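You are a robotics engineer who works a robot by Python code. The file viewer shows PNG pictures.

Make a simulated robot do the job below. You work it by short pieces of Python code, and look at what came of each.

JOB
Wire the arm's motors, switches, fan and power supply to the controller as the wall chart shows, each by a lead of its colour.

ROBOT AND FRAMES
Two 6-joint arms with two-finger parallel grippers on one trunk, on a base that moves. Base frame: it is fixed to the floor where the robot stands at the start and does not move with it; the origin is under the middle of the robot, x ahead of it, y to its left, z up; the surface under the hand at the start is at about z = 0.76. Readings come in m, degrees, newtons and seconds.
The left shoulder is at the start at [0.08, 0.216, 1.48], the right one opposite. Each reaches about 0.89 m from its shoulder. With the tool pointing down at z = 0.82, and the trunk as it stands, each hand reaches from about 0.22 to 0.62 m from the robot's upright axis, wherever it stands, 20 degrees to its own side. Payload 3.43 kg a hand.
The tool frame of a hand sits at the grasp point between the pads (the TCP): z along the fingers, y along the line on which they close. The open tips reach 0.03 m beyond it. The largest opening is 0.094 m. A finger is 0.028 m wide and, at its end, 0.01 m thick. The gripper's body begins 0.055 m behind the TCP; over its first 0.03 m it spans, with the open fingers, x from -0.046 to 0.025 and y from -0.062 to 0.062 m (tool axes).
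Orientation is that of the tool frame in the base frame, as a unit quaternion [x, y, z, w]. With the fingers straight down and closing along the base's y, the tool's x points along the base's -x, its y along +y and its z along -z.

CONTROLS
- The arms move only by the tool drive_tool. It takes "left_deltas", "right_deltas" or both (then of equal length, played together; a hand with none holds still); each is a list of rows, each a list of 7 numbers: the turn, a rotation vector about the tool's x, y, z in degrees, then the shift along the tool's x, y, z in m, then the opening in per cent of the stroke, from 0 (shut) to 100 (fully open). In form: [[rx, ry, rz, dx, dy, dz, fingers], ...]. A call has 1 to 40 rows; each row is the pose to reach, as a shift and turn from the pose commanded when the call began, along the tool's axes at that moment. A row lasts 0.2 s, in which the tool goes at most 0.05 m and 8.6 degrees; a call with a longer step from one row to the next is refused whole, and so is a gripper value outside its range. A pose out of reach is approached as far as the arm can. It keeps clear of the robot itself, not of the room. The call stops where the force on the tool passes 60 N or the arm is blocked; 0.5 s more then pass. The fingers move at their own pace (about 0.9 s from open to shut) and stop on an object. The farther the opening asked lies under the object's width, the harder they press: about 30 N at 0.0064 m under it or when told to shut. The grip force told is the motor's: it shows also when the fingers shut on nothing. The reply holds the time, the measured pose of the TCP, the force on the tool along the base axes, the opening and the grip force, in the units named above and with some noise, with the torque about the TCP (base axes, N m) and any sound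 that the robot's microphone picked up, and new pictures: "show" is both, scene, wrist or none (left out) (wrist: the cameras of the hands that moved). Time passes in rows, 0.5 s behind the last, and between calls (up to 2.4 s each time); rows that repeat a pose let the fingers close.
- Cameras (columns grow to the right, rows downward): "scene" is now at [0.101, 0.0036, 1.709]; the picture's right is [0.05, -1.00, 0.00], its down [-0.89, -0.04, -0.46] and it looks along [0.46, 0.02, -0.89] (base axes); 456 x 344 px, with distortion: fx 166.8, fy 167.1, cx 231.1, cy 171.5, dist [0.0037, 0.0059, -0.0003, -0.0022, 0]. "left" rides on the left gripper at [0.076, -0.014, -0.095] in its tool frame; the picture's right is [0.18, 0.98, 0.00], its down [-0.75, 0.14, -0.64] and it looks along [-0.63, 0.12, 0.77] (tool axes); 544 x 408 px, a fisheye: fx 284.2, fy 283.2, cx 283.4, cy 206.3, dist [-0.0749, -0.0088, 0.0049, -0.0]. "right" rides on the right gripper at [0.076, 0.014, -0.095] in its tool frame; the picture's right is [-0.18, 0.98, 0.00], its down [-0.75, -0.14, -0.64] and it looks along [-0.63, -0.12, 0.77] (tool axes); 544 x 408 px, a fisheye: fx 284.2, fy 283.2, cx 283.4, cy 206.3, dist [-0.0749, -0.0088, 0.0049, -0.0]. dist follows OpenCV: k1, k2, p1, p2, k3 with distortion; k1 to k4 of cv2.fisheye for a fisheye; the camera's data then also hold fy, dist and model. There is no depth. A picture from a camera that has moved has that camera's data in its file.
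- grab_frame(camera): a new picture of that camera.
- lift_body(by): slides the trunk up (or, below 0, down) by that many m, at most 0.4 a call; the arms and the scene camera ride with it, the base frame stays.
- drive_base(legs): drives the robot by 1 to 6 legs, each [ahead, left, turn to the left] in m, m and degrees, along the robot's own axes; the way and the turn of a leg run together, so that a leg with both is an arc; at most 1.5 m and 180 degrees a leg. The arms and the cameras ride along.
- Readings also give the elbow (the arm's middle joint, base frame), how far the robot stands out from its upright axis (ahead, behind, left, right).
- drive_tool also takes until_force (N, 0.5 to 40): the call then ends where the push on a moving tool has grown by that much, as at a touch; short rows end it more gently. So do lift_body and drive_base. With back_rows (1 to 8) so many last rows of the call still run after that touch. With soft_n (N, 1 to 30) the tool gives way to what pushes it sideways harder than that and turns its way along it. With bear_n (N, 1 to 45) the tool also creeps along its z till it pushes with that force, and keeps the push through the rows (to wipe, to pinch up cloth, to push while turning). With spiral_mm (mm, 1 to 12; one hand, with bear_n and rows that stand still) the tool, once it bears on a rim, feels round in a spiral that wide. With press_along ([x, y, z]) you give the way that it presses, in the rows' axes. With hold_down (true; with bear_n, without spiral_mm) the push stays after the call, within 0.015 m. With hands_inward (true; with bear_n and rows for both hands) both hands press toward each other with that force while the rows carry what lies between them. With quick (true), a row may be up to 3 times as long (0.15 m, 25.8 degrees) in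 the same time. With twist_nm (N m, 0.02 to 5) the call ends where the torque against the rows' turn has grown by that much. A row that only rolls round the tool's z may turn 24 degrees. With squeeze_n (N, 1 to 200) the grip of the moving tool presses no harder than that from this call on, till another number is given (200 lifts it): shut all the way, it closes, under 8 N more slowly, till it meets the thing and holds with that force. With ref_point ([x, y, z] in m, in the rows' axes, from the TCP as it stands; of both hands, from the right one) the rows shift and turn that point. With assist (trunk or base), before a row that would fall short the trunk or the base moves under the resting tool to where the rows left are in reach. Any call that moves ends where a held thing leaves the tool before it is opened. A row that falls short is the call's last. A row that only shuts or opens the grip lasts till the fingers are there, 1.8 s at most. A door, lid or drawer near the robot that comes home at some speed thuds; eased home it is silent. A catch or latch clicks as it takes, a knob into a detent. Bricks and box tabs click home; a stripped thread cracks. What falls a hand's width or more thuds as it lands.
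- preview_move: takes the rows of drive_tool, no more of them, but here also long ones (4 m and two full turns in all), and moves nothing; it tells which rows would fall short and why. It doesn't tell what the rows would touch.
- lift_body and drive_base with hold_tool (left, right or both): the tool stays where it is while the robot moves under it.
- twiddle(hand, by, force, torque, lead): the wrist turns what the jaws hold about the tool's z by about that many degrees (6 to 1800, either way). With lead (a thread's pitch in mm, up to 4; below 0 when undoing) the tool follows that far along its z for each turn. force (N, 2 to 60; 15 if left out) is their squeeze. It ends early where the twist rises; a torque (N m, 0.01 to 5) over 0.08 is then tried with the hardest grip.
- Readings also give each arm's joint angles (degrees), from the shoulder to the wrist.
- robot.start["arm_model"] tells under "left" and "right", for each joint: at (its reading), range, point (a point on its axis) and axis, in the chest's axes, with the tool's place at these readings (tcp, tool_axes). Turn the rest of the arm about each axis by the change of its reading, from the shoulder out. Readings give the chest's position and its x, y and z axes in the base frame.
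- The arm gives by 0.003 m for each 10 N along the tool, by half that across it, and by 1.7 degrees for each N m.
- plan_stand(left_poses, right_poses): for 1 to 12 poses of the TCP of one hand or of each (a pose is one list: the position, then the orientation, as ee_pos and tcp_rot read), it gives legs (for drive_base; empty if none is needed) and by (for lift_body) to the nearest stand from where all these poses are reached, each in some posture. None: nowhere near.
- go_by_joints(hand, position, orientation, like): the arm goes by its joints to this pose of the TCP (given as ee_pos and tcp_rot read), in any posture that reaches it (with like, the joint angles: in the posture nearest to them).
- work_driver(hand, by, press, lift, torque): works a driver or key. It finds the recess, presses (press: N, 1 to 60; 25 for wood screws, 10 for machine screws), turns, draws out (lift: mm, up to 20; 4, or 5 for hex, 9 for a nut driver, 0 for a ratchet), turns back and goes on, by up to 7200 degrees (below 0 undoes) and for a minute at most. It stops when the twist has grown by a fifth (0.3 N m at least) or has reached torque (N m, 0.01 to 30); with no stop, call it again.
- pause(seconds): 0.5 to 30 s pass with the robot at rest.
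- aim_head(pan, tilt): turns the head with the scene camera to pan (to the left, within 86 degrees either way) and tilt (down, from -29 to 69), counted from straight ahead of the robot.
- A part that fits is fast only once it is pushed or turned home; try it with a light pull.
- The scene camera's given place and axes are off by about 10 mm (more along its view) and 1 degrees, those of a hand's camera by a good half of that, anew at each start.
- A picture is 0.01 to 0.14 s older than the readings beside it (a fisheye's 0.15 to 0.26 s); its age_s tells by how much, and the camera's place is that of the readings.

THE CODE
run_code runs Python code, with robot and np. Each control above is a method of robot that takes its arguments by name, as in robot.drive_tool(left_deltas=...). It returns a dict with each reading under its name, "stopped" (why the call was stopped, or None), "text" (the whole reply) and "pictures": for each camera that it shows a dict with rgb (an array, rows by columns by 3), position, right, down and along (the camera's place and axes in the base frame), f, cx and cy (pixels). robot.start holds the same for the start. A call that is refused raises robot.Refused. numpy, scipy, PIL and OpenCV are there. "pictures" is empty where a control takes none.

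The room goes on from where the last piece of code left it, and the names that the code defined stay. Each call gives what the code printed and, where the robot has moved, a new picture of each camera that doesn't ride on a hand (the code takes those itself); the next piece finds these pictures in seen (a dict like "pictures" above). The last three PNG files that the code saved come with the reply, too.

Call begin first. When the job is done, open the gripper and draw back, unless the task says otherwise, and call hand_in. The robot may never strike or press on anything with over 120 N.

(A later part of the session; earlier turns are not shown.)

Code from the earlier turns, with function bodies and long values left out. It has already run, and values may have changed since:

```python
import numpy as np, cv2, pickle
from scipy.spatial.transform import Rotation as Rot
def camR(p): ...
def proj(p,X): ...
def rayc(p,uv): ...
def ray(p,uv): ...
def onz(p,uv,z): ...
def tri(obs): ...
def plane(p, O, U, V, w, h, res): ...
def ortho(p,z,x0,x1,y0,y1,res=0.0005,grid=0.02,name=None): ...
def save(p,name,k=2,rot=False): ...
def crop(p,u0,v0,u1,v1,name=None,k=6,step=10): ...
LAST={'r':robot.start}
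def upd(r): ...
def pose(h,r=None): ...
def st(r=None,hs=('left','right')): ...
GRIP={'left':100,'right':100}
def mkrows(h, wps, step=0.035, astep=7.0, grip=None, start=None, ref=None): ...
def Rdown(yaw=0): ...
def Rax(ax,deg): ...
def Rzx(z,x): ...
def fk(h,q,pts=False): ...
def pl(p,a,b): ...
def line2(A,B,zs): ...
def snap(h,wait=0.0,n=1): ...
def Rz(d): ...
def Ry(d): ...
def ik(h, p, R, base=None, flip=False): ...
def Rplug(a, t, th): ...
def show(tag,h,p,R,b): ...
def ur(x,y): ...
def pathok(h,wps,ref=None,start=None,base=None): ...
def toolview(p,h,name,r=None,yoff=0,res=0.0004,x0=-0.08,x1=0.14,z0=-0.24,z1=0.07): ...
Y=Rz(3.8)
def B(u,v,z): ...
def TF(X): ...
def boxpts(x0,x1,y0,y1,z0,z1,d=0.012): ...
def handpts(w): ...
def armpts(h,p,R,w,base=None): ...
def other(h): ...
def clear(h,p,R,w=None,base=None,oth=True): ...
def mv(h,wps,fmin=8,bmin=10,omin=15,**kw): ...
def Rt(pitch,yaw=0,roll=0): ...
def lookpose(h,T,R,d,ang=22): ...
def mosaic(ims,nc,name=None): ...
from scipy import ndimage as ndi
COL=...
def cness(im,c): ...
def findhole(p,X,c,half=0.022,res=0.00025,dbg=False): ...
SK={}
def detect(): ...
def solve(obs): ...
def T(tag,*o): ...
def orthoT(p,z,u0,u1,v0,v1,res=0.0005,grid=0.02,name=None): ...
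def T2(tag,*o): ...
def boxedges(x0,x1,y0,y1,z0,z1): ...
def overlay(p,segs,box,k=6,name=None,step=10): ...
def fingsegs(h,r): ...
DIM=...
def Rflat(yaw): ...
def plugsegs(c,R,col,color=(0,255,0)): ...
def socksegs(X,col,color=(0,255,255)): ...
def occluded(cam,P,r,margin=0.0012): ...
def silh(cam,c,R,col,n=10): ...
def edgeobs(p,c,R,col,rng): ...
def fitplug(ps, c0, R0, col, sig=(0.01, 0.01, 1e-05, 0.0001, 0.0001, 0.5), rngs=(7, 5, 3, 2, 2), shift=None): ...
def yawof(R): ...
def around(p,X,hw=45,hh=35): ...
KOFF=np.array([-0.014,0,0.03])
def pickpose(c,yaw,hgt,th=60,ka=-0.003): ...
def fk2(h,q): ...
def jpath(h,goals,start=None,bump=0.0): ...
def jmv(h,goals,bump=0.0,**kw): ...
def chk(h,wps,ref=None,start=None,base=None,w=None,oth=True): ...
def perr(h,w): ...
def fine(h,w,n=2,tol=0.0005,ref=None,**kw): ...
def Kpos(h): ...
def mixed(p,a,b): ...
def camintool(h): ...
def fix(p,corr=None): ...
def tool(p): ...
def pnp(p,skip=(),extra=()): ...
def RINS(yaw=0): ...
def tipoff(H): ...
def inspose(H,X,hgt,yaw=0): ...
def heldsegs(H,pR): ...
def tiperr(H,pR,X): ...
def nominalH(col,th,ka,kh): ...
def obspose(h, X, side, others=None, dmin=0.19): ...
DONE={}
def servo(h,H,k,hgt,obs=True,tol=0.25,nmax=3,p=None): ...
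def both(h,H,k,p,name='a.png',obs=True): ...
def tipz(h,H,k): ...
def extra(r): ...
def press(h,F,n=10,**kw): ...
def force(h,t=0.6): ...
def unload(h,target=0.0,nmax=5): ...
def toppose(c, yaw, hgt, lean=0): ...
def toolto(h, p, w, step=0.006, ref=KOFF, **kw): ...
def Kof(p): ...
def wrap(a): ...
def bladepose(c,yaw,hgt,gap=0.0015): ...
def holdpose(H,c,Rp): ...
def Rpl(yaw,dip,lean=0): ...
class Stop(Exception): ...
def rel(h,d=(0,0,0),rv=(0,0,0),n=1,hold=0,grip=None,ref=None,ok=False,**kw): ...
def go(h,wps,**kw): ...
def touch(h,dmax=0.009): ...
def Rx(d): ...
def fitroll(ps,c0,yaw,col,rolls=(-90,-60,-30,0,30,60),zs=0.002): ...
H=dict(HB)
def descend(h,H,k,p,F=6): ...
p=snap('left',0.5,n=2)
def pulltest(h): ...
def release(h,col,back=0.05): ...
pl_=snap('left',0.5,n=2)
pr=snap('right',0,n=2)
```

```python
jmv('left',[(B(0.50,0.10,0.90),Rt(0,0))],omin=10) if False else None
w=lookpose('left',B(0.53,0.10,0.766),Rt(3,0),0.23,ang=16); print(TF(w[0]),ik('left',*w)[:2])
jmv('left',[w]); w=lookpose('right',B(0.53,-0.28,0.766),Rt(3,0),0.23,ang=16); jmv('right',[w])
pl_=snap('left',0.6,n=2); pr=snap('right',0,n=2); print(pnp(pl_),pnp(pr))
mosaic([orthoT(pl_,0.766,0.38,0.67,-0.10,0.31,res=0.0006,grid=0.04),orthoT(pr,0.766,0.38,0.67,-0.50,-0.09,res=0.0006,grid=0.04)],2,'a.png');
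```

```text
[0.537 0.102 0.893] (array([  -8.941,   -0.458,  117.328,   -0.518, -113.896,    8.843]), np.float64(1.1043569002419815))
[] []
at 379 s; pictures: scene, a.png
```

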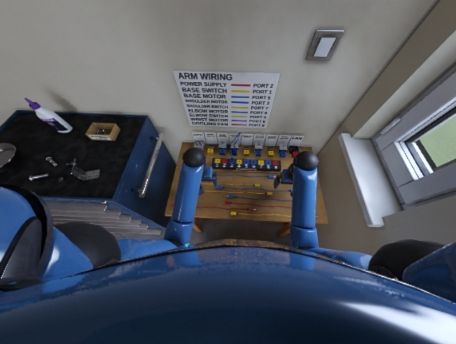

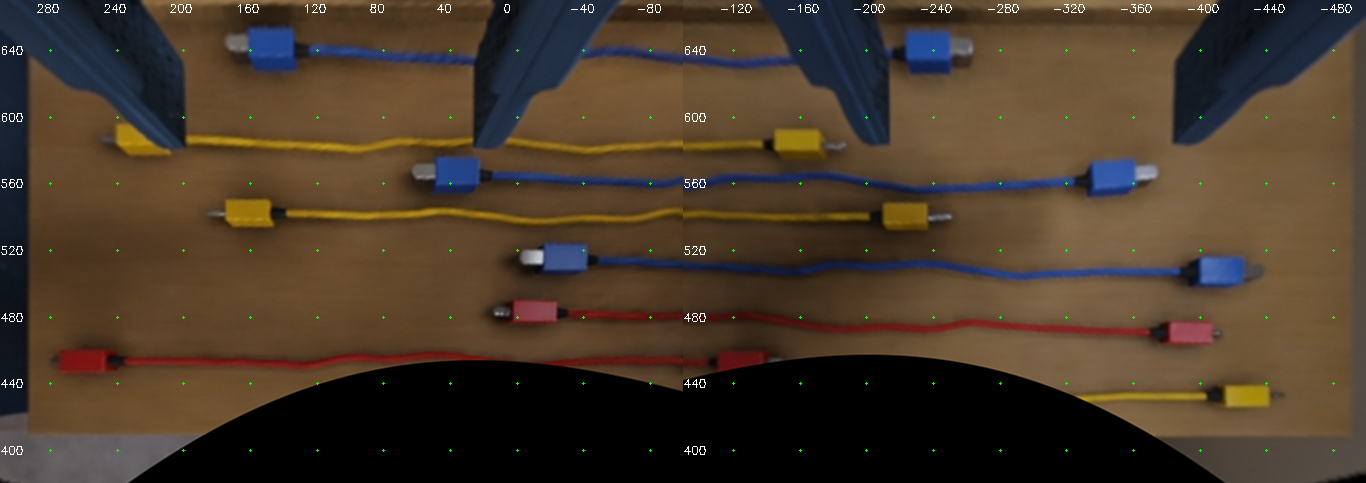

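```python
LEADS={'B1':('b',(0.639,0.147),(0.639,-0.237)),'Y1':('y',(0.587,0.223),(0.584,-0.159)),'B3':('b',(0.564,0.036),(0.564,-0.347)),'Y2':('y',(0.542,0.160),(0.541,-0.223)),
'B4':('b',(0.515,-0.029),(0.508,-0.412)),'R1':('r',(0.484,-0.010),(0.471,-0.394)),'R2':('r',(0.453,0.259),(0.453,-0.125)),'Y3':('y',(0.432,-0.045),(0.432,-0.428))}
def basefor(u,v,z): b=B(u,v,0); return (b[0],b[1],3.8,z)
print('base now',TF([*LAST['r']['robot x, y, heading'][:2],0]))
for k,(col,L,Rr) in LEADS.items():
    out=[]
    for bv in (0.02,-0.06,-0.14,-0.19):
        for z in (1.33,1.40):
            b=basefor(0.12,bv,z)
            m1=ik('left',*pickpose(B(*L,0),90,0.001),b)[1]; m2=ik('right',*pickpose(B(*Rr,0),-90,0.001),b)[1]
            out.append('%d/%d'%(m1,m2))
    print(k,out)
for k,h in (('D6','left'),('D5','left'),('D3','left'),('D2','left'),('D1','left'),('D7','right'),('D8','right'),('D9','right'),('P8','right'),('P7','right'),('P5','right'),('P1','right'),('P2','right'),('P4','left'),('P6','left'),('P9','left')):
    Hn=nominalH('b',60,-0.003,0.0007)
    print(k,h,['%d'%ik(h,*inspose(Hn,SK[k],0.0),basefor(0.12,bv,z))[1] for bv in (0.02,-0.06,-0.14,-0.19) for z in (1.33,1.40)])
```

```text
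base now [ 0.119 -0.06   0.   ]
B1 ['-2/16', '-49/-8', '13/12', '-21/-30', '18/-15', '-1/-61', '22/-39', '26/-84']
Y1 ['7/5', '20/20', '13/4', '23/-29', '22/-22', '30/-68', '29/-51', '36/-95']
B3 ['-13/22', '-59/30', '1/12', '-20/21', '3/5', '16/16', '7/2', '17/17']
Y2 ['0/6', '13/15', '4/0', '14/12', '13/-1', '21/-14', '19/2', '26/-39']
B4 ['-29/31', '-75/37', '-2/18', '-28/25', '-4/7', '10/15', '-1/2', '9/11']
R1 ['-4/28', '-51/34', '-7/14', '-5/21', '-6/2', '5/11', '-3/-2', '6/6']
R2 ['0/-8', '8/2', '11/-11', '18/3', '25/-6', '32/-30', '35/-15', '41/-61']
Y3 ['-8/36', '-54/42', '-11/19', '-5/26', '-12/4', '0/12', '-10/-2', '0/6']
D6 left ['12', '-35', '49', '27', '45', '51', '44', '57']
D5 left ['49', '20', '45', '49', '43', '56', '43', '56']
D3 left ['44', '57', '43', '56', '43', '56', '43', '56']
D2 left ['43', '56', '43', '56', '43', '56', '43', '56']
D1 left ['43', '56', '43', '56', '43', '56', '43', '56']
D7 right ['43', '56', '43', '56', '43', '56', '43', '56']
D8 right ['43', '56', '43', '56', '43', '56', '43', '56']
D9 right ['44', '56', '43', '56', '43', '56', '43', '56']
P8 right ['38', '51', '38', '50', '37', '50', '37', '49']
P7 right ['38', '51', '38', '50', '37', '49', '37', '49']
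P5 right ['38', '50', '37', '49', '37', '49', '38', '50']
P1 right ['37', '49', '39', '52', '44', '26', '29', '-26']
P2 right ['37', '49', '38', '50', '41', '44', '45', '13']
P4 left ['38', '50', '37', '49', '37', '50', '38', '50']
P6 left ['41', '44', '38', '50', '37', '49', '37', '49']
P9 left ['-13', '-46', '44', '26', '39', '52', '38', '50']
at 379 s; pictures: none, as the robot has not moved
```

```python
def stand(v,z,u=0.12):
    r=LAST['r']; dz=z-r['chest position'][2]
    if dz>0.008: upd(robot.lift_body(by=float(dz)))
    x,y,hd=LAST['r']['robot x, y, heading']; d=Rz(hd).T@(B(u,v,0)-[x,y,0])
    if np.linalg.norm(d)>0.008:
        r=upd(robot.drive_base(legs=[[float(d[0]),float(d[1]),float(3.8-hd)]],until_force=10))
        if r['stopped'] or extra(r): print(r['stopped'],extra(r))
    if dz<-0.008: upd(robot.lift_body(by=float(dz)))
    r=LAST['r']; print('stand',TF([*r['robot x, y, heading'][:2],0]),r['robot x, y, heading'][2],r['chest position'][2],r['stands out'])
jmv('right',[(B(0.56,-0.24,0.90),Rt(15,0))]); jmv('left',[(B(0.56,0.10,0.90),Rt(15,0))])
stand(-0.15,1.40)
col,L,Rr=LEADS['B3']
wp=jpath('left',[pickpose(B(*L,0),90,0.06)])+[pickpose(B(*L,0),90,0.03)]
print(chk('left',wp,w=0.03),[ik('left',*w)[0] for w in wp[-1:]])
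```

```text
stand [ 0.114 -0.153  0.   ] 3.8 1.4 [0.473, 0.403, 0.377, 0.374]
{'n': 21, 'joint': 6, 'fing': 30.0, 'fw': 'table', 'body': 44, 'bw': 'ctrl', 'oth': 61} [array([ -31.572,   17.997,   51.202,  -49.587, -104.297,  -55.232])]
at 384 s; pictures: scene
```

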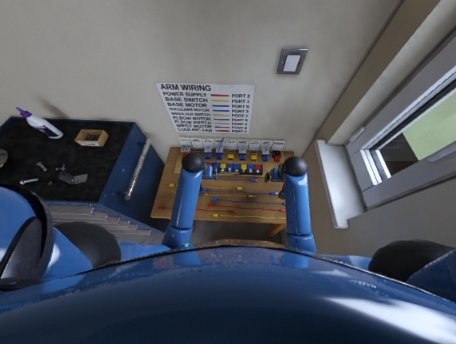

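```python
jmv('right',[(B(0.57,-0.39,0.87),Rt(10,0))])
rel('left',grip=26)
mv('left',wp)
p=snap('left',0.6,n=2); print(pnp(p),Kof(p))
c,R,e=fitplug([p],B(*L,0.766),Rflat(90),'b'); print(TF(c)*1000,yawof(R),e)
overlay(p,plugsegs(c,R,'b'),(170,110,400,290),k=4,name='a.png');
```

```text
(['P1', 'P2'], 0.06, array([0.4, 0.4, 0.5])) [564.1  31.6 789.4]
[563.936  37.901 766.   ] 88.87966854890028 (51, 0.24, 0.76)
at 392 s; pictures: scene, a.png
```

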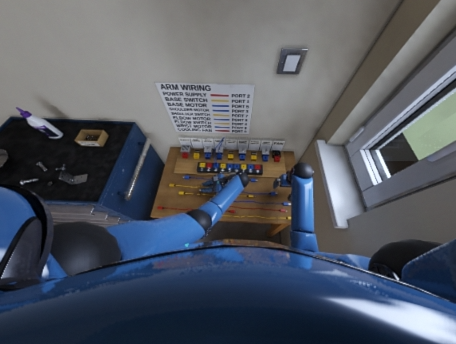

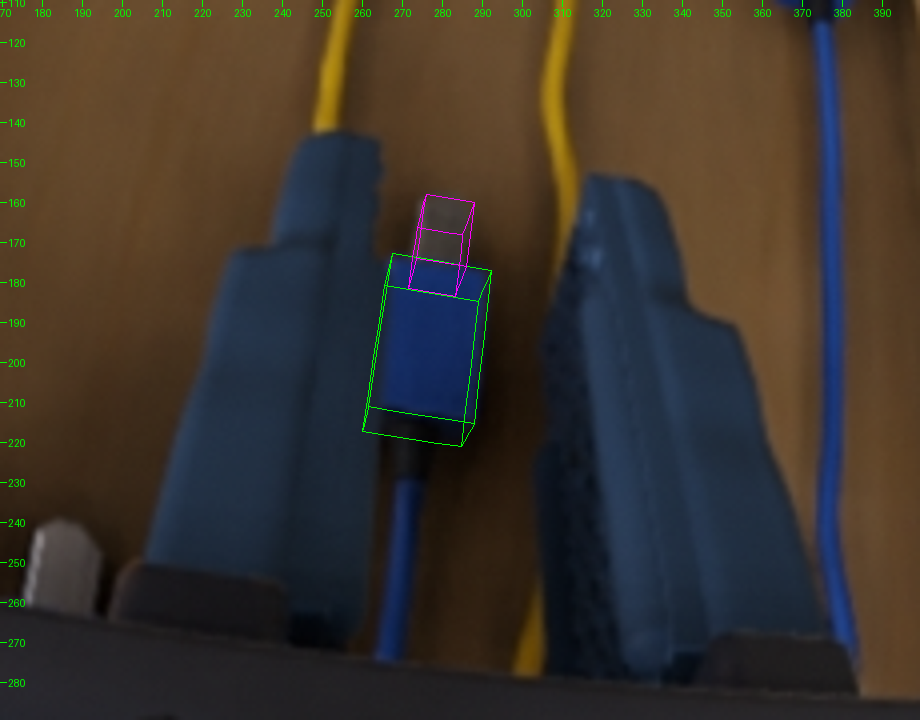

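```python
def spread(h,p,c,yaw,g0=12,g1=36,ka=-0.026,th=60):
    rel(h,grip=g0,hold=1)
    toolto(h,p,pickpose(c,yaw,0.012,ka=ka,th=th),until_force=4)
    p=snap(h,0.5); pnp(p); print('K',Kof(p))
    toolto(h,p,pickpose(c,yaw,0.004,ka=ka,th=th),step=0.003,until_force=4)
    touch(h); rel(h,(0,0,0.0007)); rel(h,grip=g1,hold=2); rel(h,grip=g1-8,hold=1); rel(h,(0,0,0.02),n=3)
    p=snap(h,0.5,n=2); pnp(p); return p
p=spread('left',p,c,89.5)
toolto('left',p,pickpose(c,89.5,0.018)); rel('left',grip=25,hold=1)
p=snap('left',0.6,n=2); print(pnp(p),Kof(p))
c,R,e=fitplug([p],c,R,'b'); print(TF(c)*1000,yawof(R),e)
overlay(p,plugsegs(c,R,'b'),(170,110,400,290),k=4,name='a.png');
```

```text
K [563.2  11.8 772.1]
touch [564.3  12.6 759.7] [-0.3, 0.3, 0.4]
(['P1', 'P2'], 0.06, array([ 0. , -0.6, -0.6])) [562.9  34.9 776.9]
[563.898  37.629 766.   ] 89.85923928616317 (61, 0.2, 0.82)
at 405 s; pictures: scene, a.png
```

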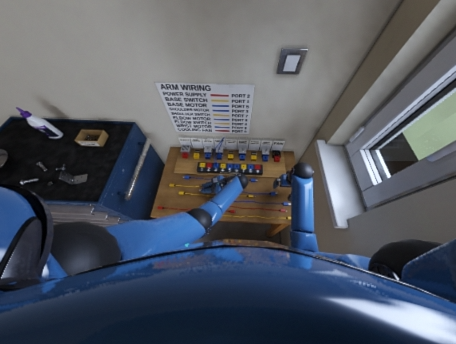

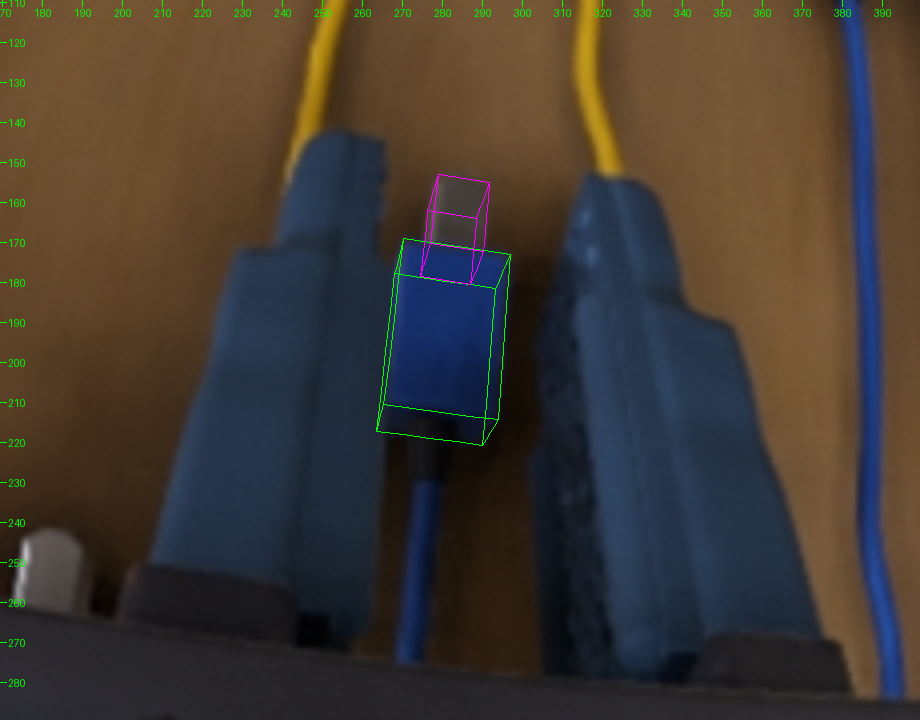

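```python
WID={'b':0.0147,'y':0.0108,'r':0.0108}
def kafor(th): return 0.013-0.002-0.028*np.cos(np.radians(th))
def grasp(h,p,c,yaw,col,th=60):
    ka=kafor(th);R=Rflat(yaw)
    toolto(h,p,pickpose(c,yaw,0.005,th=th,ka=ka),step=0.004,until_force=4)
    for i in range(3):
        p=snap(h,0.5,n=2); pnp(p)
        c,R,e=fitplug([p],c,R,col,rngs=(5,3,2,2),sig=(0.003,0.003,1e-5,1e-4,1e-4,0.01)); t=tool(p); K=t[0]+t[1]@KOFF
        o=(K-c)@R-[ka,0,0]; print('off',(o*1000).round(1),round(yawof(R),1),e)
        if abs(o[0])<0.0009 and abs(o[1])<0.0012 or i==2: break
        rel(h,TF(-R@[o[0],o[1],0])*0.85)
    p=touch(h,0.010); t=tool(p); K=t[0]+t[1]@KOFF
    if not 0.758<K[2]<0.7618: raise Stop('touch height %.4f'%K[2])
    c=c.copy();c[2]=K[2]+0.0061
    c,R,e=fitplug([p],c,R,col,rngs=(4,3,2,2),sig=(0.003,0.003,1e-5,1e-4,1e-4,0.01)); o=(K-c)@R; print('at touch',(o*1000).round(1),e)
    th2=np.degrees(np.arccos(-t[1][2,2]))
    r=rel(h,grip=0,hold=4,squeeze_n=200); print('grip',r[h+'_gripper_width'],r[h+'_gripper_force'],r[h+'_wrist_force'],'th',round(th2,2))
    if abs(r[h+'_gripper_width']-WID[col])>0.0012: raise Stop('width')
    H=nominalH(col,th2,o[0],0.0)
    rel(h,(0,0,0.012),n=3)
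    p=snap(h,0.5,n=2); pnp(p)
    return H,p
def showheld(H,p): return [overlay(p,heldsegs(H,tool(p)),(230,115,330,215),k=4),overlay(p,[],(230,115,330,215),k=4)]
HL,p=grasp('left',p,c,89.8,'b')
mosaic(showheld(HL,p),2,'a.png')
def heldpose(h,H,r=None):
    pp,RR=pose(h,r); return pp+RR@H['c'],RR@H['R']
c1,R1=heldpose('left',HL)
for dip,yw in ((30,25),(40,30),(45,45)):
    w=holdpose(HL,B(0.564,0.035,0.80),Rpl(90-yw,dip)); r0=LAST['r']; LAST['r']=dict(r0); LAST['r']['left_ee_pos']=w[0]; LAST['r']['left_tcp_rot']=Rot.from_matrix(w[1]).as_quat()
    print(dip,yw,ik('left',*w)[1],clear('right',*pickpose(B(0.564,-0.33,0),-90,0.001),w=0.024)); LAST['r']=r0
```

```text
off [ 0.3 -0.2 -0.2] 89.9 (59, 0.25, 0.85)
touch [565.5  34.4 759.8] [1.0, 0.7, 1.4]
at touch [-3.3 -1.8 -6.1] (50, 0.03, 0.98)
grip 0.0148 30.2 [0.3, -0.3, 0.7] th 60.13
30 25 25.173322664908497 (np.float64(16.00862256528285), (np.float64(0.0010000000000000009), 'table'), (np.float64(0.015787187078897924), 'table'), np.float64(0.006060413492762318))
40 30 25.665865804594475 (np.float64(16.00862256528285), (np.float64(0.0010000000000000009), 'table'), (np.float64(0.015787187078897924), 'table'), np.float64(0.02597990076713385))
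45 45 27.853849194018537 (np.float64(16.00862256528285), (np.float64(0.0010000000000000009), 'table'), (np.float64(0.015787187078897924), 'table'), np.float64(0.032637530902765007))
at 412 s; pictures: scene, a.png
```

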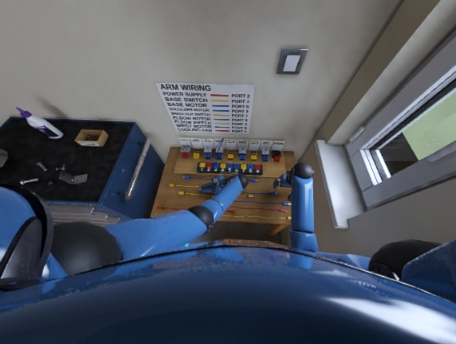

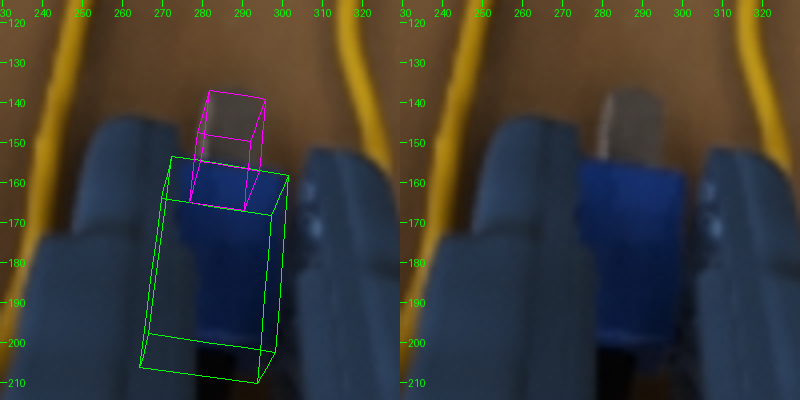

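```python
w=holdpose(HL,B(0.564,0.035,0.805),Rpl(60,50)); print(chk('left',[w],ref=HL['c']))
mv('left',[w],ref=HL['c'],astep=5)
def hover(h,c,yaw,col,th=60,rngs=(14,9,5,3,2,2),**kw):
    ka=kafor(th)
    rel(h,grip={'b':26,'y':22,'r':22}[col])
    wp=jpath(h,[pickpose(c,yaw,0.055,th=th,ka=ka)])+[pickpose(c,yaw,0.028,th=th,ka=ka)]
    print(chk(h,wp)); mv(h,wp,**kw)
    p=snap(h,0.6,n=2); pnp(p)
    c,R,e=findplug(p,c,yaw,col); print('plug',(TF(c)*1000).round(1),round(yawof(R),1),e)
    return p,c,R
def findplug(p,c,yaw,col,half=0.04):
    res=0.0005;O=np.array([c[0],c[1],0.768])-half*(-Y[:,1])-half*(-Y[:,0])
    im=plane(fix(p),O,-Y[:,1],-Y[:,0],2*half,2*half,res).astype(float);Rr,G,Bl=im[...,0],im[...,1],im[...,2]
    m={'b':(Bl>2.2*Rr)&(Bl>1.75*G)&(Bl>35),'y':(G>0.66*Rr)&(Bl<0.42*Rr)&(Rr>60),'r':(Rr>2.0*G)&(Rr>45)}[col]
    m=ndi.binary_opening(m,np.ones((13,13)));lab,n=ndi.label(m);c0=np.array([c[0],c[1],0.766]);cands=[c0]
    for i in range(1,n+1):
        cy,cx=ndi.center_of_mass(lab==i);X=O-cx*res*Y[:,1]-cy*res*Y[:,0];X[2]=0.766;cands.append(X)
    out=[]
    for X in cands:
        try: out.append(fitplug([p],X,Rflat(yaw),col,rngs=(9,6,4,3,2,2)))
        except Exception as ex: pass
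    return max(out,key=lambda o:o[2][0]*o[2][2])
p,c,R=hover('right',B(0.564,-0.33,0.766),-90,'b')
overlay(p,plugsegs(c,R,'b'),(170,110,400,290),k=4,name='a.png');
```

```text
{'n': 9, 'joint': 15, 'fing': 14.6, 'fw': 'table', 'body': 37, 'bw': 'table', 'oth': 137}
{'n': 21, 'joint': 6, 'fing': 20.9, 'fw': 'table', 'body': 43, 'bw': 'table', 'oth': 41}
plug [ 563.  -322.3  766. ] -84.1 (35, 0.26, 0.94)
at 421 s; pictures: scene, a.png
```

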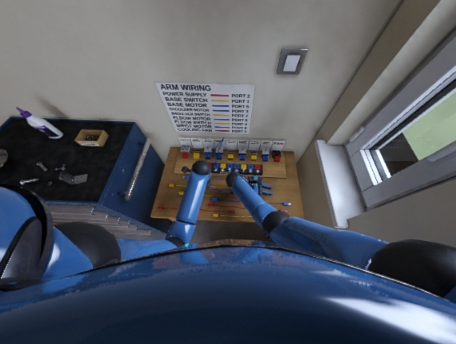

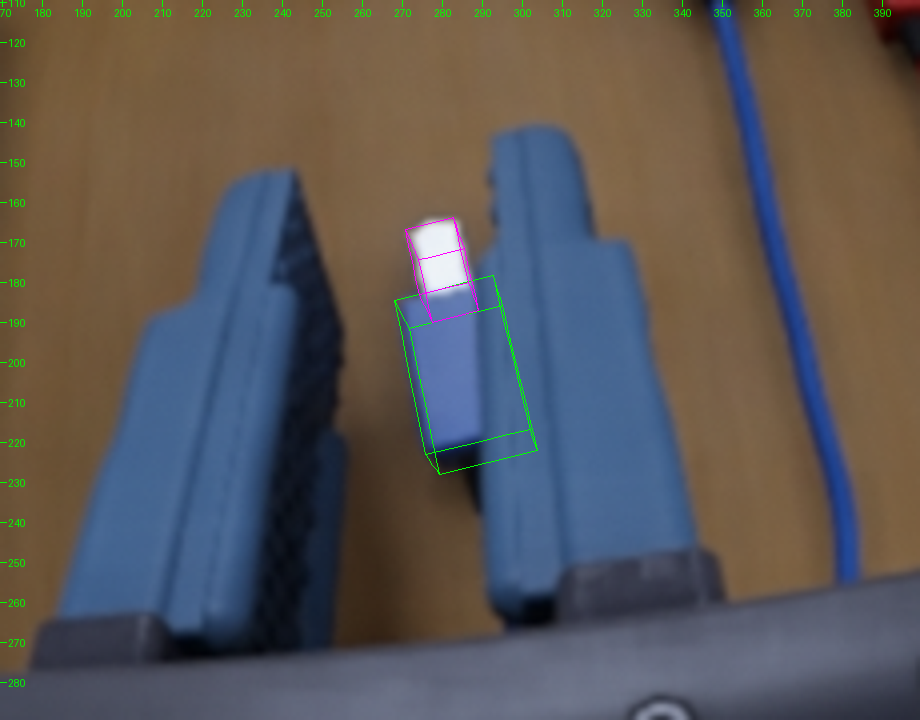

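```python
def closer(h,p,c,R,col,th=60):
    w=pickpose(c,yawof(R),0.0,th=th,ka=kafor(th)); cl=clear(h,*w); print('clear',round(cl[0]),round(cl[2][0]*1000),cl[2][1],round(cl[3]*1000))
    if cl[0]<1 or cl[2][0]<0.002 or cl[3]<0.012: raise Stop('clearance')
    toolto(h,p,pickpose(c,yawof(R),0.015,th=th,ka=kafor(th)),until_force=4)
    p=snap(h,0.5,n=2); pnp(p)
    c,R,e=fitplug([p],c,R,col,rngs=(6,4,3,2,2)); print('plug',(TF(c)*1000).round(1),round(yawof(R),1),e)
    return p,c,R
p,c,R=closer('right',p,c,R,'b'); a=overlay(p,plugsegs(c,R,'b'),(230,130,330,230),k=4)
HR,p=grasp('right',p,c,yawof(R),'b')
mosaic([a]+showheld(HR,p),3,'a.png');
```

```text
clear 17 15 table 50
plug [ 561.3 -322.4  766. ] -84.4 (35, 0.24, 0.94)
off [ 1.4 -0.7 -1.7] -84.6 (49, 0.25, 0.86)
off [-0.5 -1.3 -1.5] -84.7 (56, 0.24, 0.75)
off [ 0.5 -0.6 -1.2] -84.8 (48, 0.24, 0.85)
touch [ 562.2 -319.7  759.8] [1.9, 0.3, 1.6]
at touch [-2.3  0.6 -6.1] (46, 0.25, 0.89)
grip 0.015 29.7 [-0.1, 1.3, 0.7] th 60.36
at 432 s; pictures: scene, a.png
```

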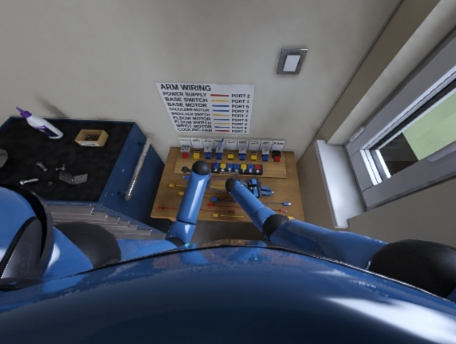

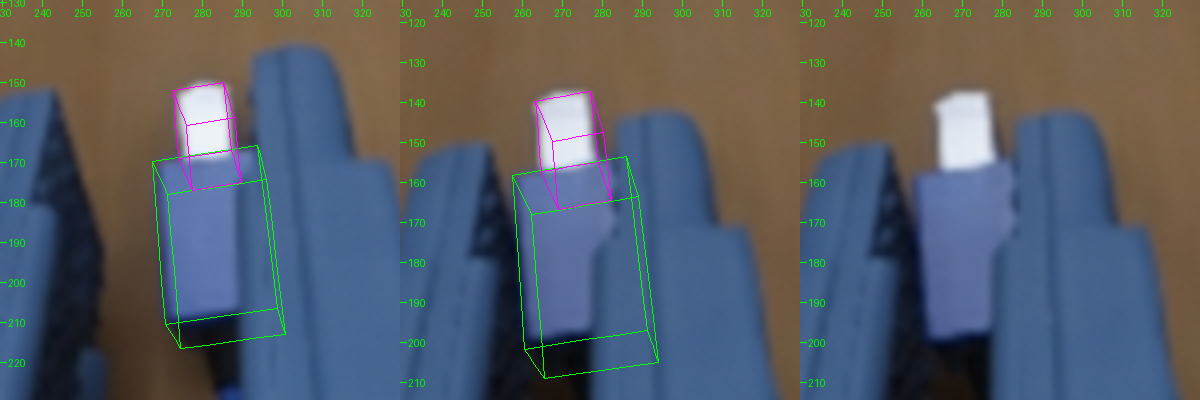

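```python
HH={'left':HL,'right':HR}
def cablen(a,b):
    A=a[0]-a[1][:,0]*0.036;Bq=b[0]-b[1][:,0]*0.036
    return np.linalg.norm(A-Bq)+0.03
def dual(steps,run=True,step=0.02,astep=6,fmin=10,bmin=10,omin=15,lmax=0.335):
    # steps: list of {hand:(plug centre, plug frame)}; hands not named stay
    P0={h:pose(h) for h in HH};cur={h:heldpose(h,HH[h]) for h in HH};rows={h:[] for h in HH};rep=dict(joint=99,fing=9,body=9,oth=9,L=0)
    L0=cablen(cur['left'],cur['right'])
    for sp in steps:
        tg={h:sp.get(h,cur[h]) for h in HH};rv={h:Rot.from_matrix(cur[h][1].T@tg[h][1]).as_rotvec() for h in HH}
        n=max(1,*[int(np.ceil(np.linalg.norm(tg[h][0]-cur[h][0])/step)) for h in HH],*[int(np.ceil(np.degrees(np.linalg.norm(rv[h]))/astep)) for h in HH])
        for i in range(1,n+1):
            s=i/n;pl={h:(cur[h][0]*(1-s)+tg[h][0]*s,cur[h][1]@Rot.from_rotvec(rv[h]*s).as_matrix()) for h in HH};A={}
            for h in HH:
                p,R=holdpose(HH[h],*pl[h]);p0,R0=P0[h]
                rows[h].append([float(a) for a in list(np.degrees(Rot.from_matrix(R0.T@R).as_rotvec()))+list(R0.T@(p-p0))+[GRIP[h]]])
                m,f,b,_=clear(h,p,R,0.015,oth=False);rep['joint']=min(rep['joint'],m);rep['fing']=min(rep['fing'],f[0]);rep['body']=min(rep['body'],b[0]);A[h]=armpts(h,p,R,0.015)
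            a,b=A['left'],A['right'];rep['oth']=min(rep['oth'],(np.linalg.norm(a[0][:,None]-b[0][None],axis=2)-a[1][:,None]-b[1][None]).min())
            rep['L']=max(rep['L'],cablen(pl['left'],pl['right']))
        cur=tg
    print('dual',len(rows['left']),'L0 %.3f'%L0,{k:round(float(v),3) for k,v in rep.items()},'Lend %.3f'%cablen(cur['left'],cur['right']))
    if not run: return
    if rep['joint']<1 or rep['fing']<fmin/1000 or rep['body']<bmin/1000 or rep['oth']<omin/1000 or rep['L']>max(lmax,L0+0.001): raise Stop('dual check')
    t=robot.preview_move(left_deltas=rows['left'],right_deltas=rows['right'])['text']
    if 'every row is in reach' not in t: raise Stop(t)
    r=upd(robot.drive_tool(left_deltas=rows['left'],right_deltas=rows['right']))
    if extra(r): print(extra(r))
    if r['stopped']: raise Stop(r['stopped'])
    print('w',r['left_gripper_width'],r['right_gripper_width'],r['left_wrist_force'],r['right_wrist_force'])
def up(u,v,z,yaw=0): return (B(u,v,z),RINS(yaw))
def over(k,hgt,du=0,dv=0,yaw=0):
    return (SK[k]+B(du,dv,hgt+0.013+DIM[COL[k]][3]),RINS(yaw))
dual([{'left':(B(0.58,-0.01,0.84),Rpl(50,65)),'right':(B(0.565,-0.31,0.82),Rpl(-80,15))},{'left':up(0.62,-0.09,0.87),'right':up(0.60,-0.32,0.86)}])
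pl_=snap('left',0.5); pr=snap('right'); mosaic([pl_['rgb'][::-1,::-1],pr['rgb'][::-1,::-1]],2,'a.png');
```

```text
dual 26 L0 0.338 {'joint': 10.657, 'fing': 0.022, 'body': 0.042, 'oth': 0.051, 'L': 0.325} Lend 0.261
w 0.0148 0.015 [0.9, 0.3, -0.9] [0.4, -0.5, 1.3]
at 438 s; pictures: scene, a.png
```

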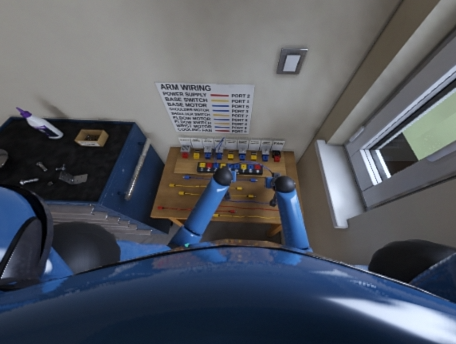

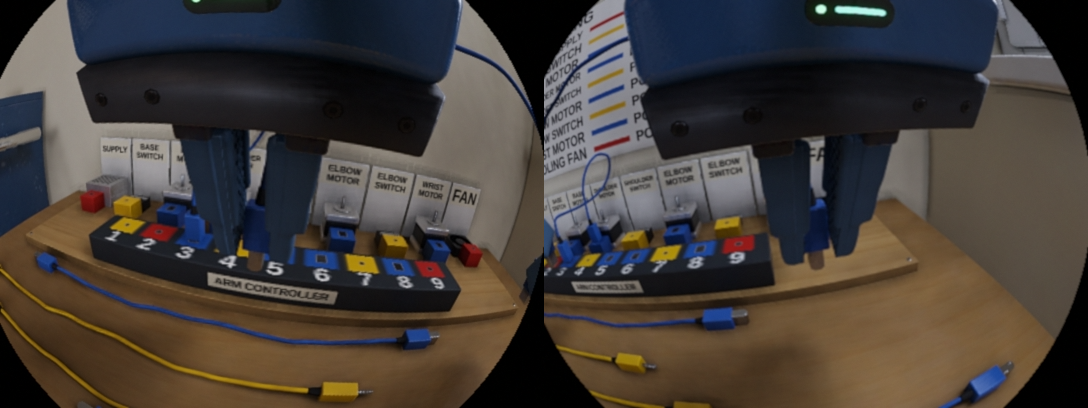

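```python
dual([{'left':over('D6',0.05,du=-0.03),'right':up(0.66,-0.36,0.87)},{'left':over('D6',0.018)}])
p=servo('left',HL,'D6',0.003,nmax=3,tol=0.4)
both('left',HL,'D6',p,obs=False); save(p,'b.png',rot=True,k=1)
```

```text
dual 11 L0 0.260 {'joint': 35.74, 'fing': 0.031, 'body': 0.092, 'oth': 0.066, 'L': 0.256} Lend 0.256
w 0.0148 0.015 [0.8, -0.9, -0.5] [0.0, 0.1, 0.7]
err [ 1.7  -1.38 21.31] [0.1 0.1 0.3] (['P4', 'P5', 'D5', 'P6', 'P7', 'D7', 'D8', 'P9'], 0.11, array([-0.8,  0.7,  0.6]))
err [0.18 0.6  2.35] [0.1 0.  0.3] (['P4', 'P5', 'D5', 'P6', 'P7', 'D7', 'P8', 'D8', 'P9'], 0.1, array([0. , 0.1, 0. ]))
err [0.13 0.61 2.31] [0.1 0.  0.3] (['P4', 'P5', 'D5', 'P6', 'P7', 'D7', 'P8', 'D8', 'P9'], 0.09, array([0. , 0. , 0.1]))
err [-0.69 -0.53  2.85] [0.1 0.  0.3] (['P4', 'P5', 'D5', 'P6', 'P7', 'D7', 'P8', 'D8', 'P9'], 0.1, array([-0.6, -0.3,  0.1]))
at 444 s; pictures: scene, a.png, b.png
```

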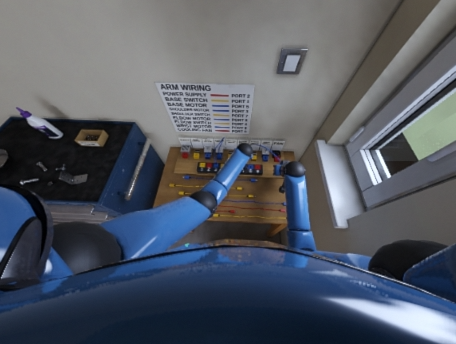

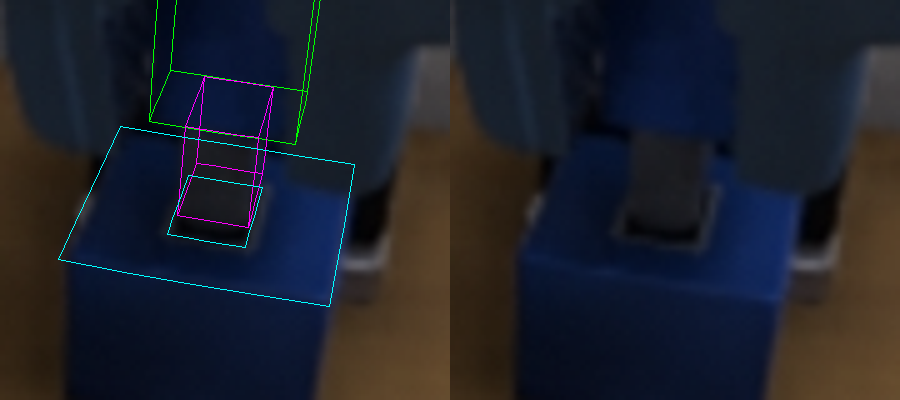

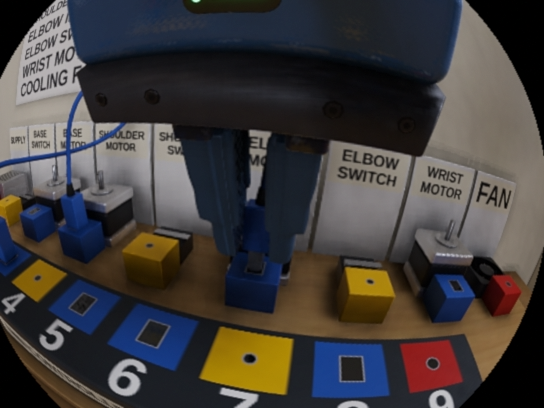

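```python
def insert(h,H,k,p,F=18):
    p,e=descend(h,H,k,p)
    L=DIM[H['col']][3]*1000
    if e[2]>-2.5:
        if max(abs(e[0]),abs(e[1]))>0.4: rel(h,(-e[0]/1000,-e[1]/1000,0))
        r=press(h,F,n=5,spiral_mm=3)
    else:
        r=press(h,F,n=8)
    heard='snap' in r['text']
    p=snap(h,0.5,n=2); pnp(p); e,a=tiperr(H,tool(p),SK[k]); print('seated?',heard,e,a,TF(LAST['r'][h+'_wrist_force']).round(1),extra(LAST['r']))
    return p,heard and e[2]<-(L-1.8)
p,ok=insert('left',HL,'D6',p)
both('left',HL,'D6',p,obs=False)
```

```text
after descent [ 0.42 -0.36 -6.44] [-0.3 -0.4 -0.1] [ 2.  -3.8  0.5] True 7
press 18 [-3.2, -0.3, 19.2] [0.02, -0.2, -0.03] 0.0148 ['heard: snap']
seated? True [  0.48  -0.39 -12.09] [-0.1 -1.1 -0. ] [-3.4  0.  17.1] []
at 450 s; pictures: scene, a.png
```

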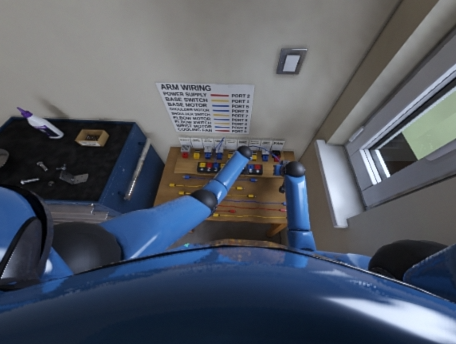

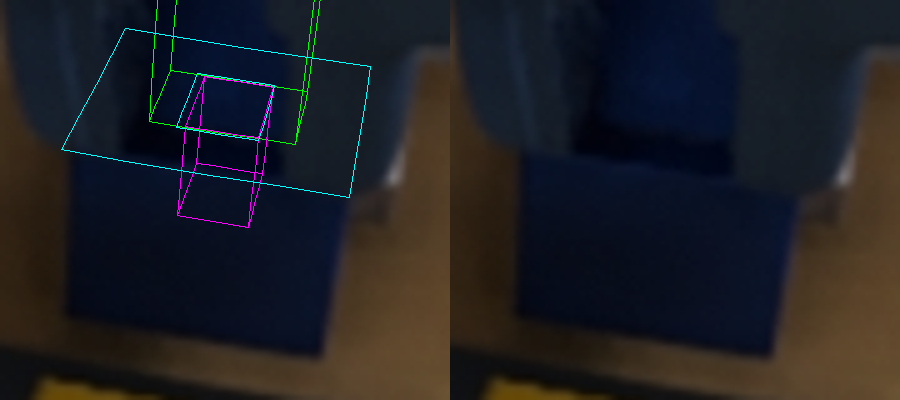

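```python
def letgo(h,k,lead,side):
    F=force(h,0.5)
    if F[2]>6: rel(h,(0,0,(F[2]-4)*0.00022),n=2)
    if not pulltest(h): raise Stop('not latched')
    release(h,COL[k],0.045); DONE[k]=lead
    rel(h,(-0.035,side*0.02,0.02),n=4,until_force=6); rel(h,(-0.07,side*0.10,0.0),n=7,until_force=7)
letgo('left','D6','B3',1)
jmv('left',[(B(0.60,0.05,0.90),Rt(25,-30))],grip=100)
pl_=snap('left',0.5); pr=snap('right'); mosaic([pl_['rgb'][::-1,::-1],pr['rgb'][::-1,::-1]],2,'a.png');
```

```text
pull: NO RESISTANCE [-4.2 -0.2 13. ] [-1.2 -1.   5.4] -0.9
Traceback (most recent call last):
  File "code85", line 8, in <module>
    letgo('left','D6','B3',1)
    ~~~~~^^^^^^^^^^^^^^^^^^^^
  File "code85", line 5, in letgo
    if not pulltest(h): raise Stop('not latched')
                        ^^^^^^^^^^^^^^^^^^^^^^^^^
Stop: not latched
at 453 s; pictures: scene
```

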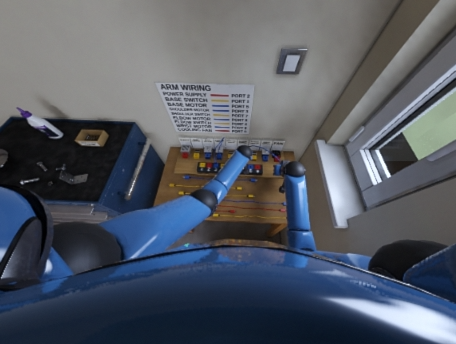

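```python
def pulltest(h):
    F=force(h,0.6); z0=pose(h)[0][2]; log=[round(F[2],1)]
    for i in range(10):
        if F[2]<-1.8: break
        d=np.clip((F[2]+2.0)*0.00025,0.0007,0.003)
        rel(h,(np.clip(F[0]*0.00008,-.0004,.0004),np.clip(F[1]*0.00008,-.0004,.0004),d),n=2); F=force(h,0.6); log.append(round(F[2],1))
        if pose(h)[0][2]-z0>0.0035: break
    dz=(pose(h)[0][2]-z0)*1000; ok=F[2]<-1.8 and dz<3
    print('pull','held' if ok else 'NOT HELD',[float(a) for a in log],round(dz,1)); return ok
def letgo(h,k,lead,side):
    if not pulltest(h): raise Stop('not latched')
    release(h,COL[k],0.045); DONE[k]=lead
    rel(h,(-0.035,side*0.02,0.02),n=4,until_force=7); rel(h,(-0.07,side*0.10,0.0),n=7,until_force=7)
letgo('left','D6','B3',1)
jmv('left',[(B(0.60,0.05,0.90),Rt(25,-30))],grip=100)
pl_=snap('left',0.5); pr=snap('right'); mosaic([pl_['rgb'][::-1,::-1],pr['rgb'][::-1,::-1]],2,'a.png');
```

```text
pull held [6.3, 0.5, -0.1, -1.5, -1.4, -3.1] 0.2
at 474 s; pictures: scene, a.png
```

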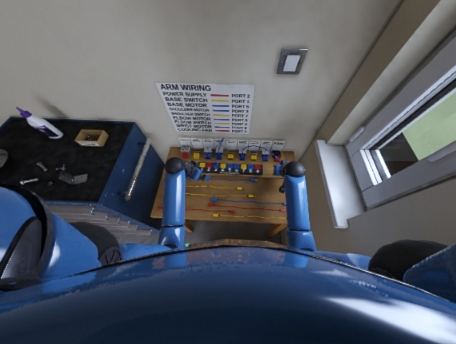

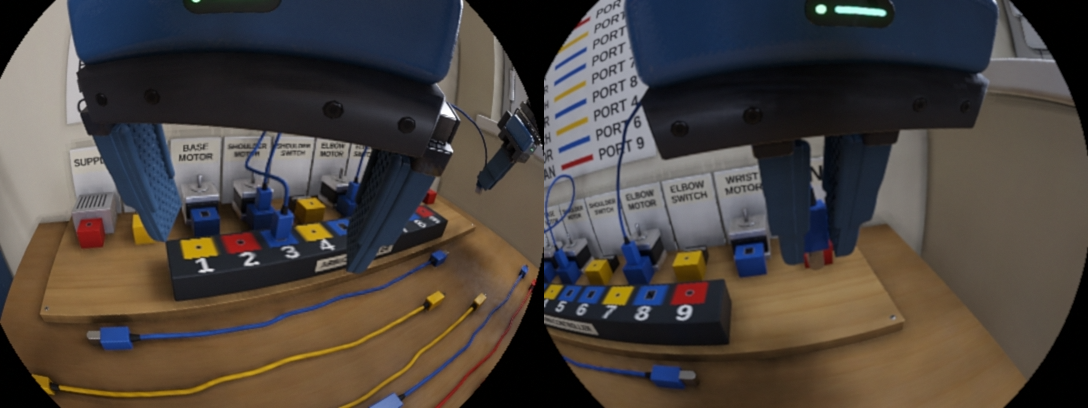

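```python
def toport(h,H,k,side):
    wp=[inspose(H,SK[k]+B(-0.01,side*0.04,0),0.05),inspose(H,SK[k],0.045),inspose(H,SK[k],0.018)]; print(chk(h,wp))
    mv(h,wp,step=0.015)
    return servo(h,H,k,0.003,nmax=2,tol=0.5)
p=toport('right',HR,'P8',-1)
both('right',HR,'P8',p,obs=False,name='a.png')
p,ok=insert('right',HR,'P8',p); print(ok)
both('right',HR,'P8',p,obs=False,name='b.png')
```

```text
{'n': 7, 'joint': 41, 'fing': 31.9, 'fw': 'ctrl', 'body': 106, 'bw': 'ctrl', 'oth': 147}
err [-0.71 -1.52 16.23] [-0.1  0.1  0.1] (['P4', 'P5', 'P6', 'P7', 'P9'], 0.1, array([-0.6,  0.6, -0.4]))
err [-0.14  1.13  3.74] [-0.1  0.1 -0. ] (['P5', 'P6', 'P7', 'P9'], 0.08, array([-0.2, -0.5, -0. ]))
err [ 1.39 -0.45  3.23] [-0.1  0.1  0.1] (['P5', 'P6', 'P7', 'P9'], 0.12, array([-0.3, -0.4,  0.8]))
after descent [ 0.28  0.03 -6.9 ] [ 0.  -0.2  0. ] [ 1.7  0.4 -0.1] True 3
press 18 [-0.7, -2.3, 17.7] [-0.07, -0.23, -0.07] 0.015 ['heard: snap']
seated? True [  0.43   0.17 -12.28] [-0.1 -1.  -0.1] [-1.2 -1.7 17.2] []
True
at 486 s; pictures: scene, a.png, b.png
```

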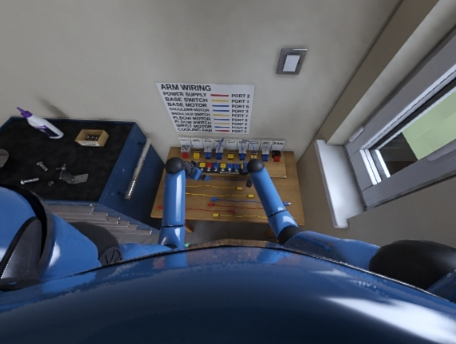

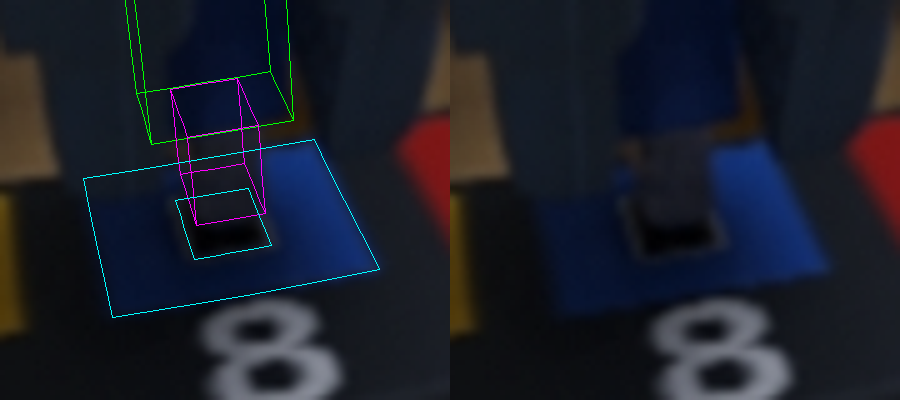

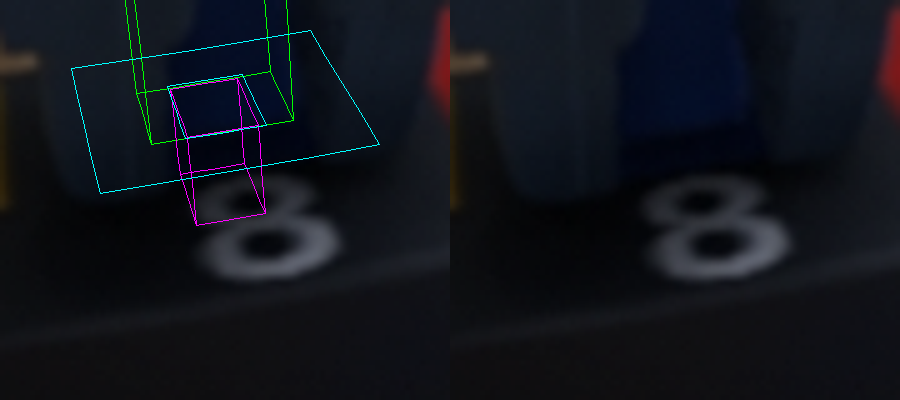

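```python
def letgo(h,k,lead,side,lat=0.06):
    if not pulltest(h): raise Stop('not latched')
    release(h,COL[k],0.045); DONE[k]=lead
    rel(h,(-0.04,0,0.015),n=4,until_force=7); rel(h,(-0.05,side*lat,0.0),n=5,until_force=7)
letgo('right','P8','B3',-1)
jmv('right',[(B(0.58,-0.26,0.90),Rt(30,0))],grip=100); jmv('left',[(B(0.58,-0.02,0.90),Rt(30,0))])
pl_=snap('left',0.5); pr=snap('right'); mosaic([pl_['rgb'][::-1,::-1],pr['rgb'][::-1,::-1]],2,'a.png')
stand(0.0,1.39)
col,L,Rr=LEADS['Y1']
jmv('right',[(B(0.56,-0.25,0.89),Rt(15,0))])
p,c,R=hover('left',B(*L,0.766),90,'y')
overlay(p,plugsegs(c,R,'y'),(200,120,370,260),k=4,name='b.png');
```

```text
pull held [17.2, 11.5, 7.7, 4.4, 3.2, -0.6, -3.4] -0.4
stand [ 0.124 -0.001  0.   ] 3.5 1.3901 [0.492, 0.402, 0.344, 0.352]
{'n': 21, 'joint': 9, 'fing': 21.3, 'fw': 'table', 'body': 31, 'bw': 'ctrl', 'oth': 169}
plug [586.1 226.5 766. ] 86.9 (46, 0.62, 0.5)
at 519 s; pictures: scene, a.png, b.png
```

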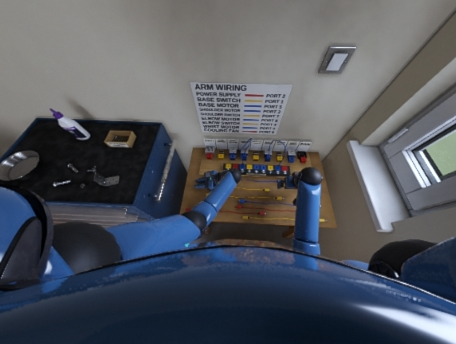

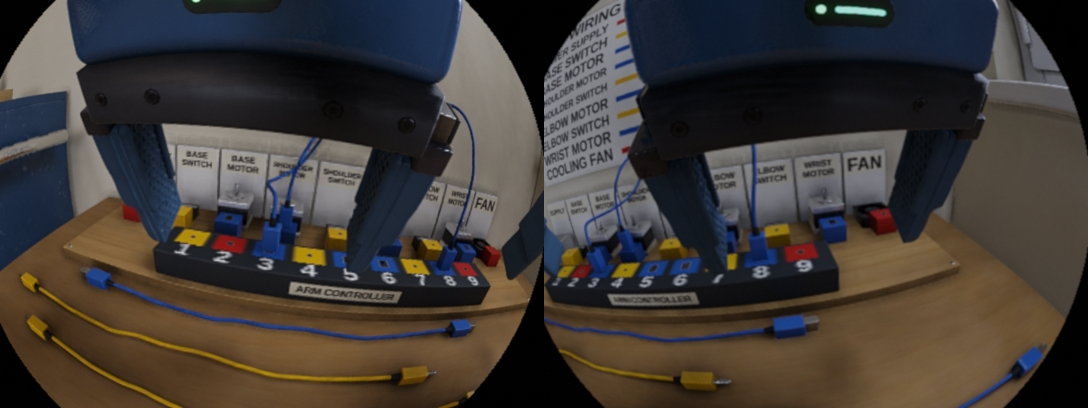

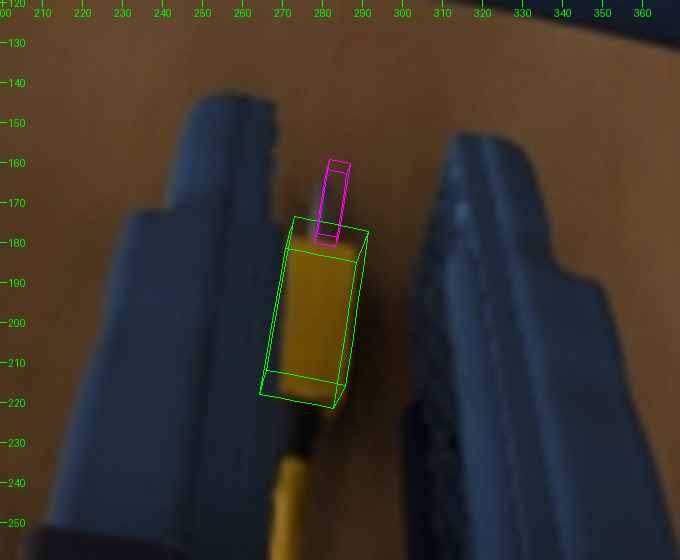

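```python
_silh=silh; TOPMODE={'on':True}
def silh(cam,c,R,col,n=10):
    if col=='b' or not TOPMODE['on']: return _silh(cam,c,R,col)
    L,W,Hh=DIM[col][:3];hs=np.array([L,W,Hh])/2-0.0003;P=[];D=[]
    for ax,o in ((0,1),(1,0)):
        for s in (1,-1):
            for x in np.linspace(-hs[ax]+0.0015,hs[ax]-0.0015,14 if ax==0 else 8):
                q=np.zeros(3);q[ax]=x;q[o]=s*hs[o];q[2]=hs[2];P.append(q);D.append(np.eye(3)[ax])
    return np.array(P),np.array(D)
c,R,e=findplug(p,B(*L,0.766),90,'y'); print(TF(c)*1000,yawof(R),e); a=overlay(p,plugsegs(c,R,'y'),(230,140,330,240),k=4)
p,c,R=closer('left',p,c,R,'y'); b=overlay(p,plugsegs(c,R,'y'),(230,130,330,230),k=4)
mosaic([a,b],2,'a.png');
```

```text
[586.643 223.259 766.   ] 94.18422529459625 (40, 0.46, 0.75)
clear 17 6 board 171
plug [585.7 223.1 766. ] 90.1 (33, 0.25, 0.82)
at 520 s; pictures: scene, a.png
```

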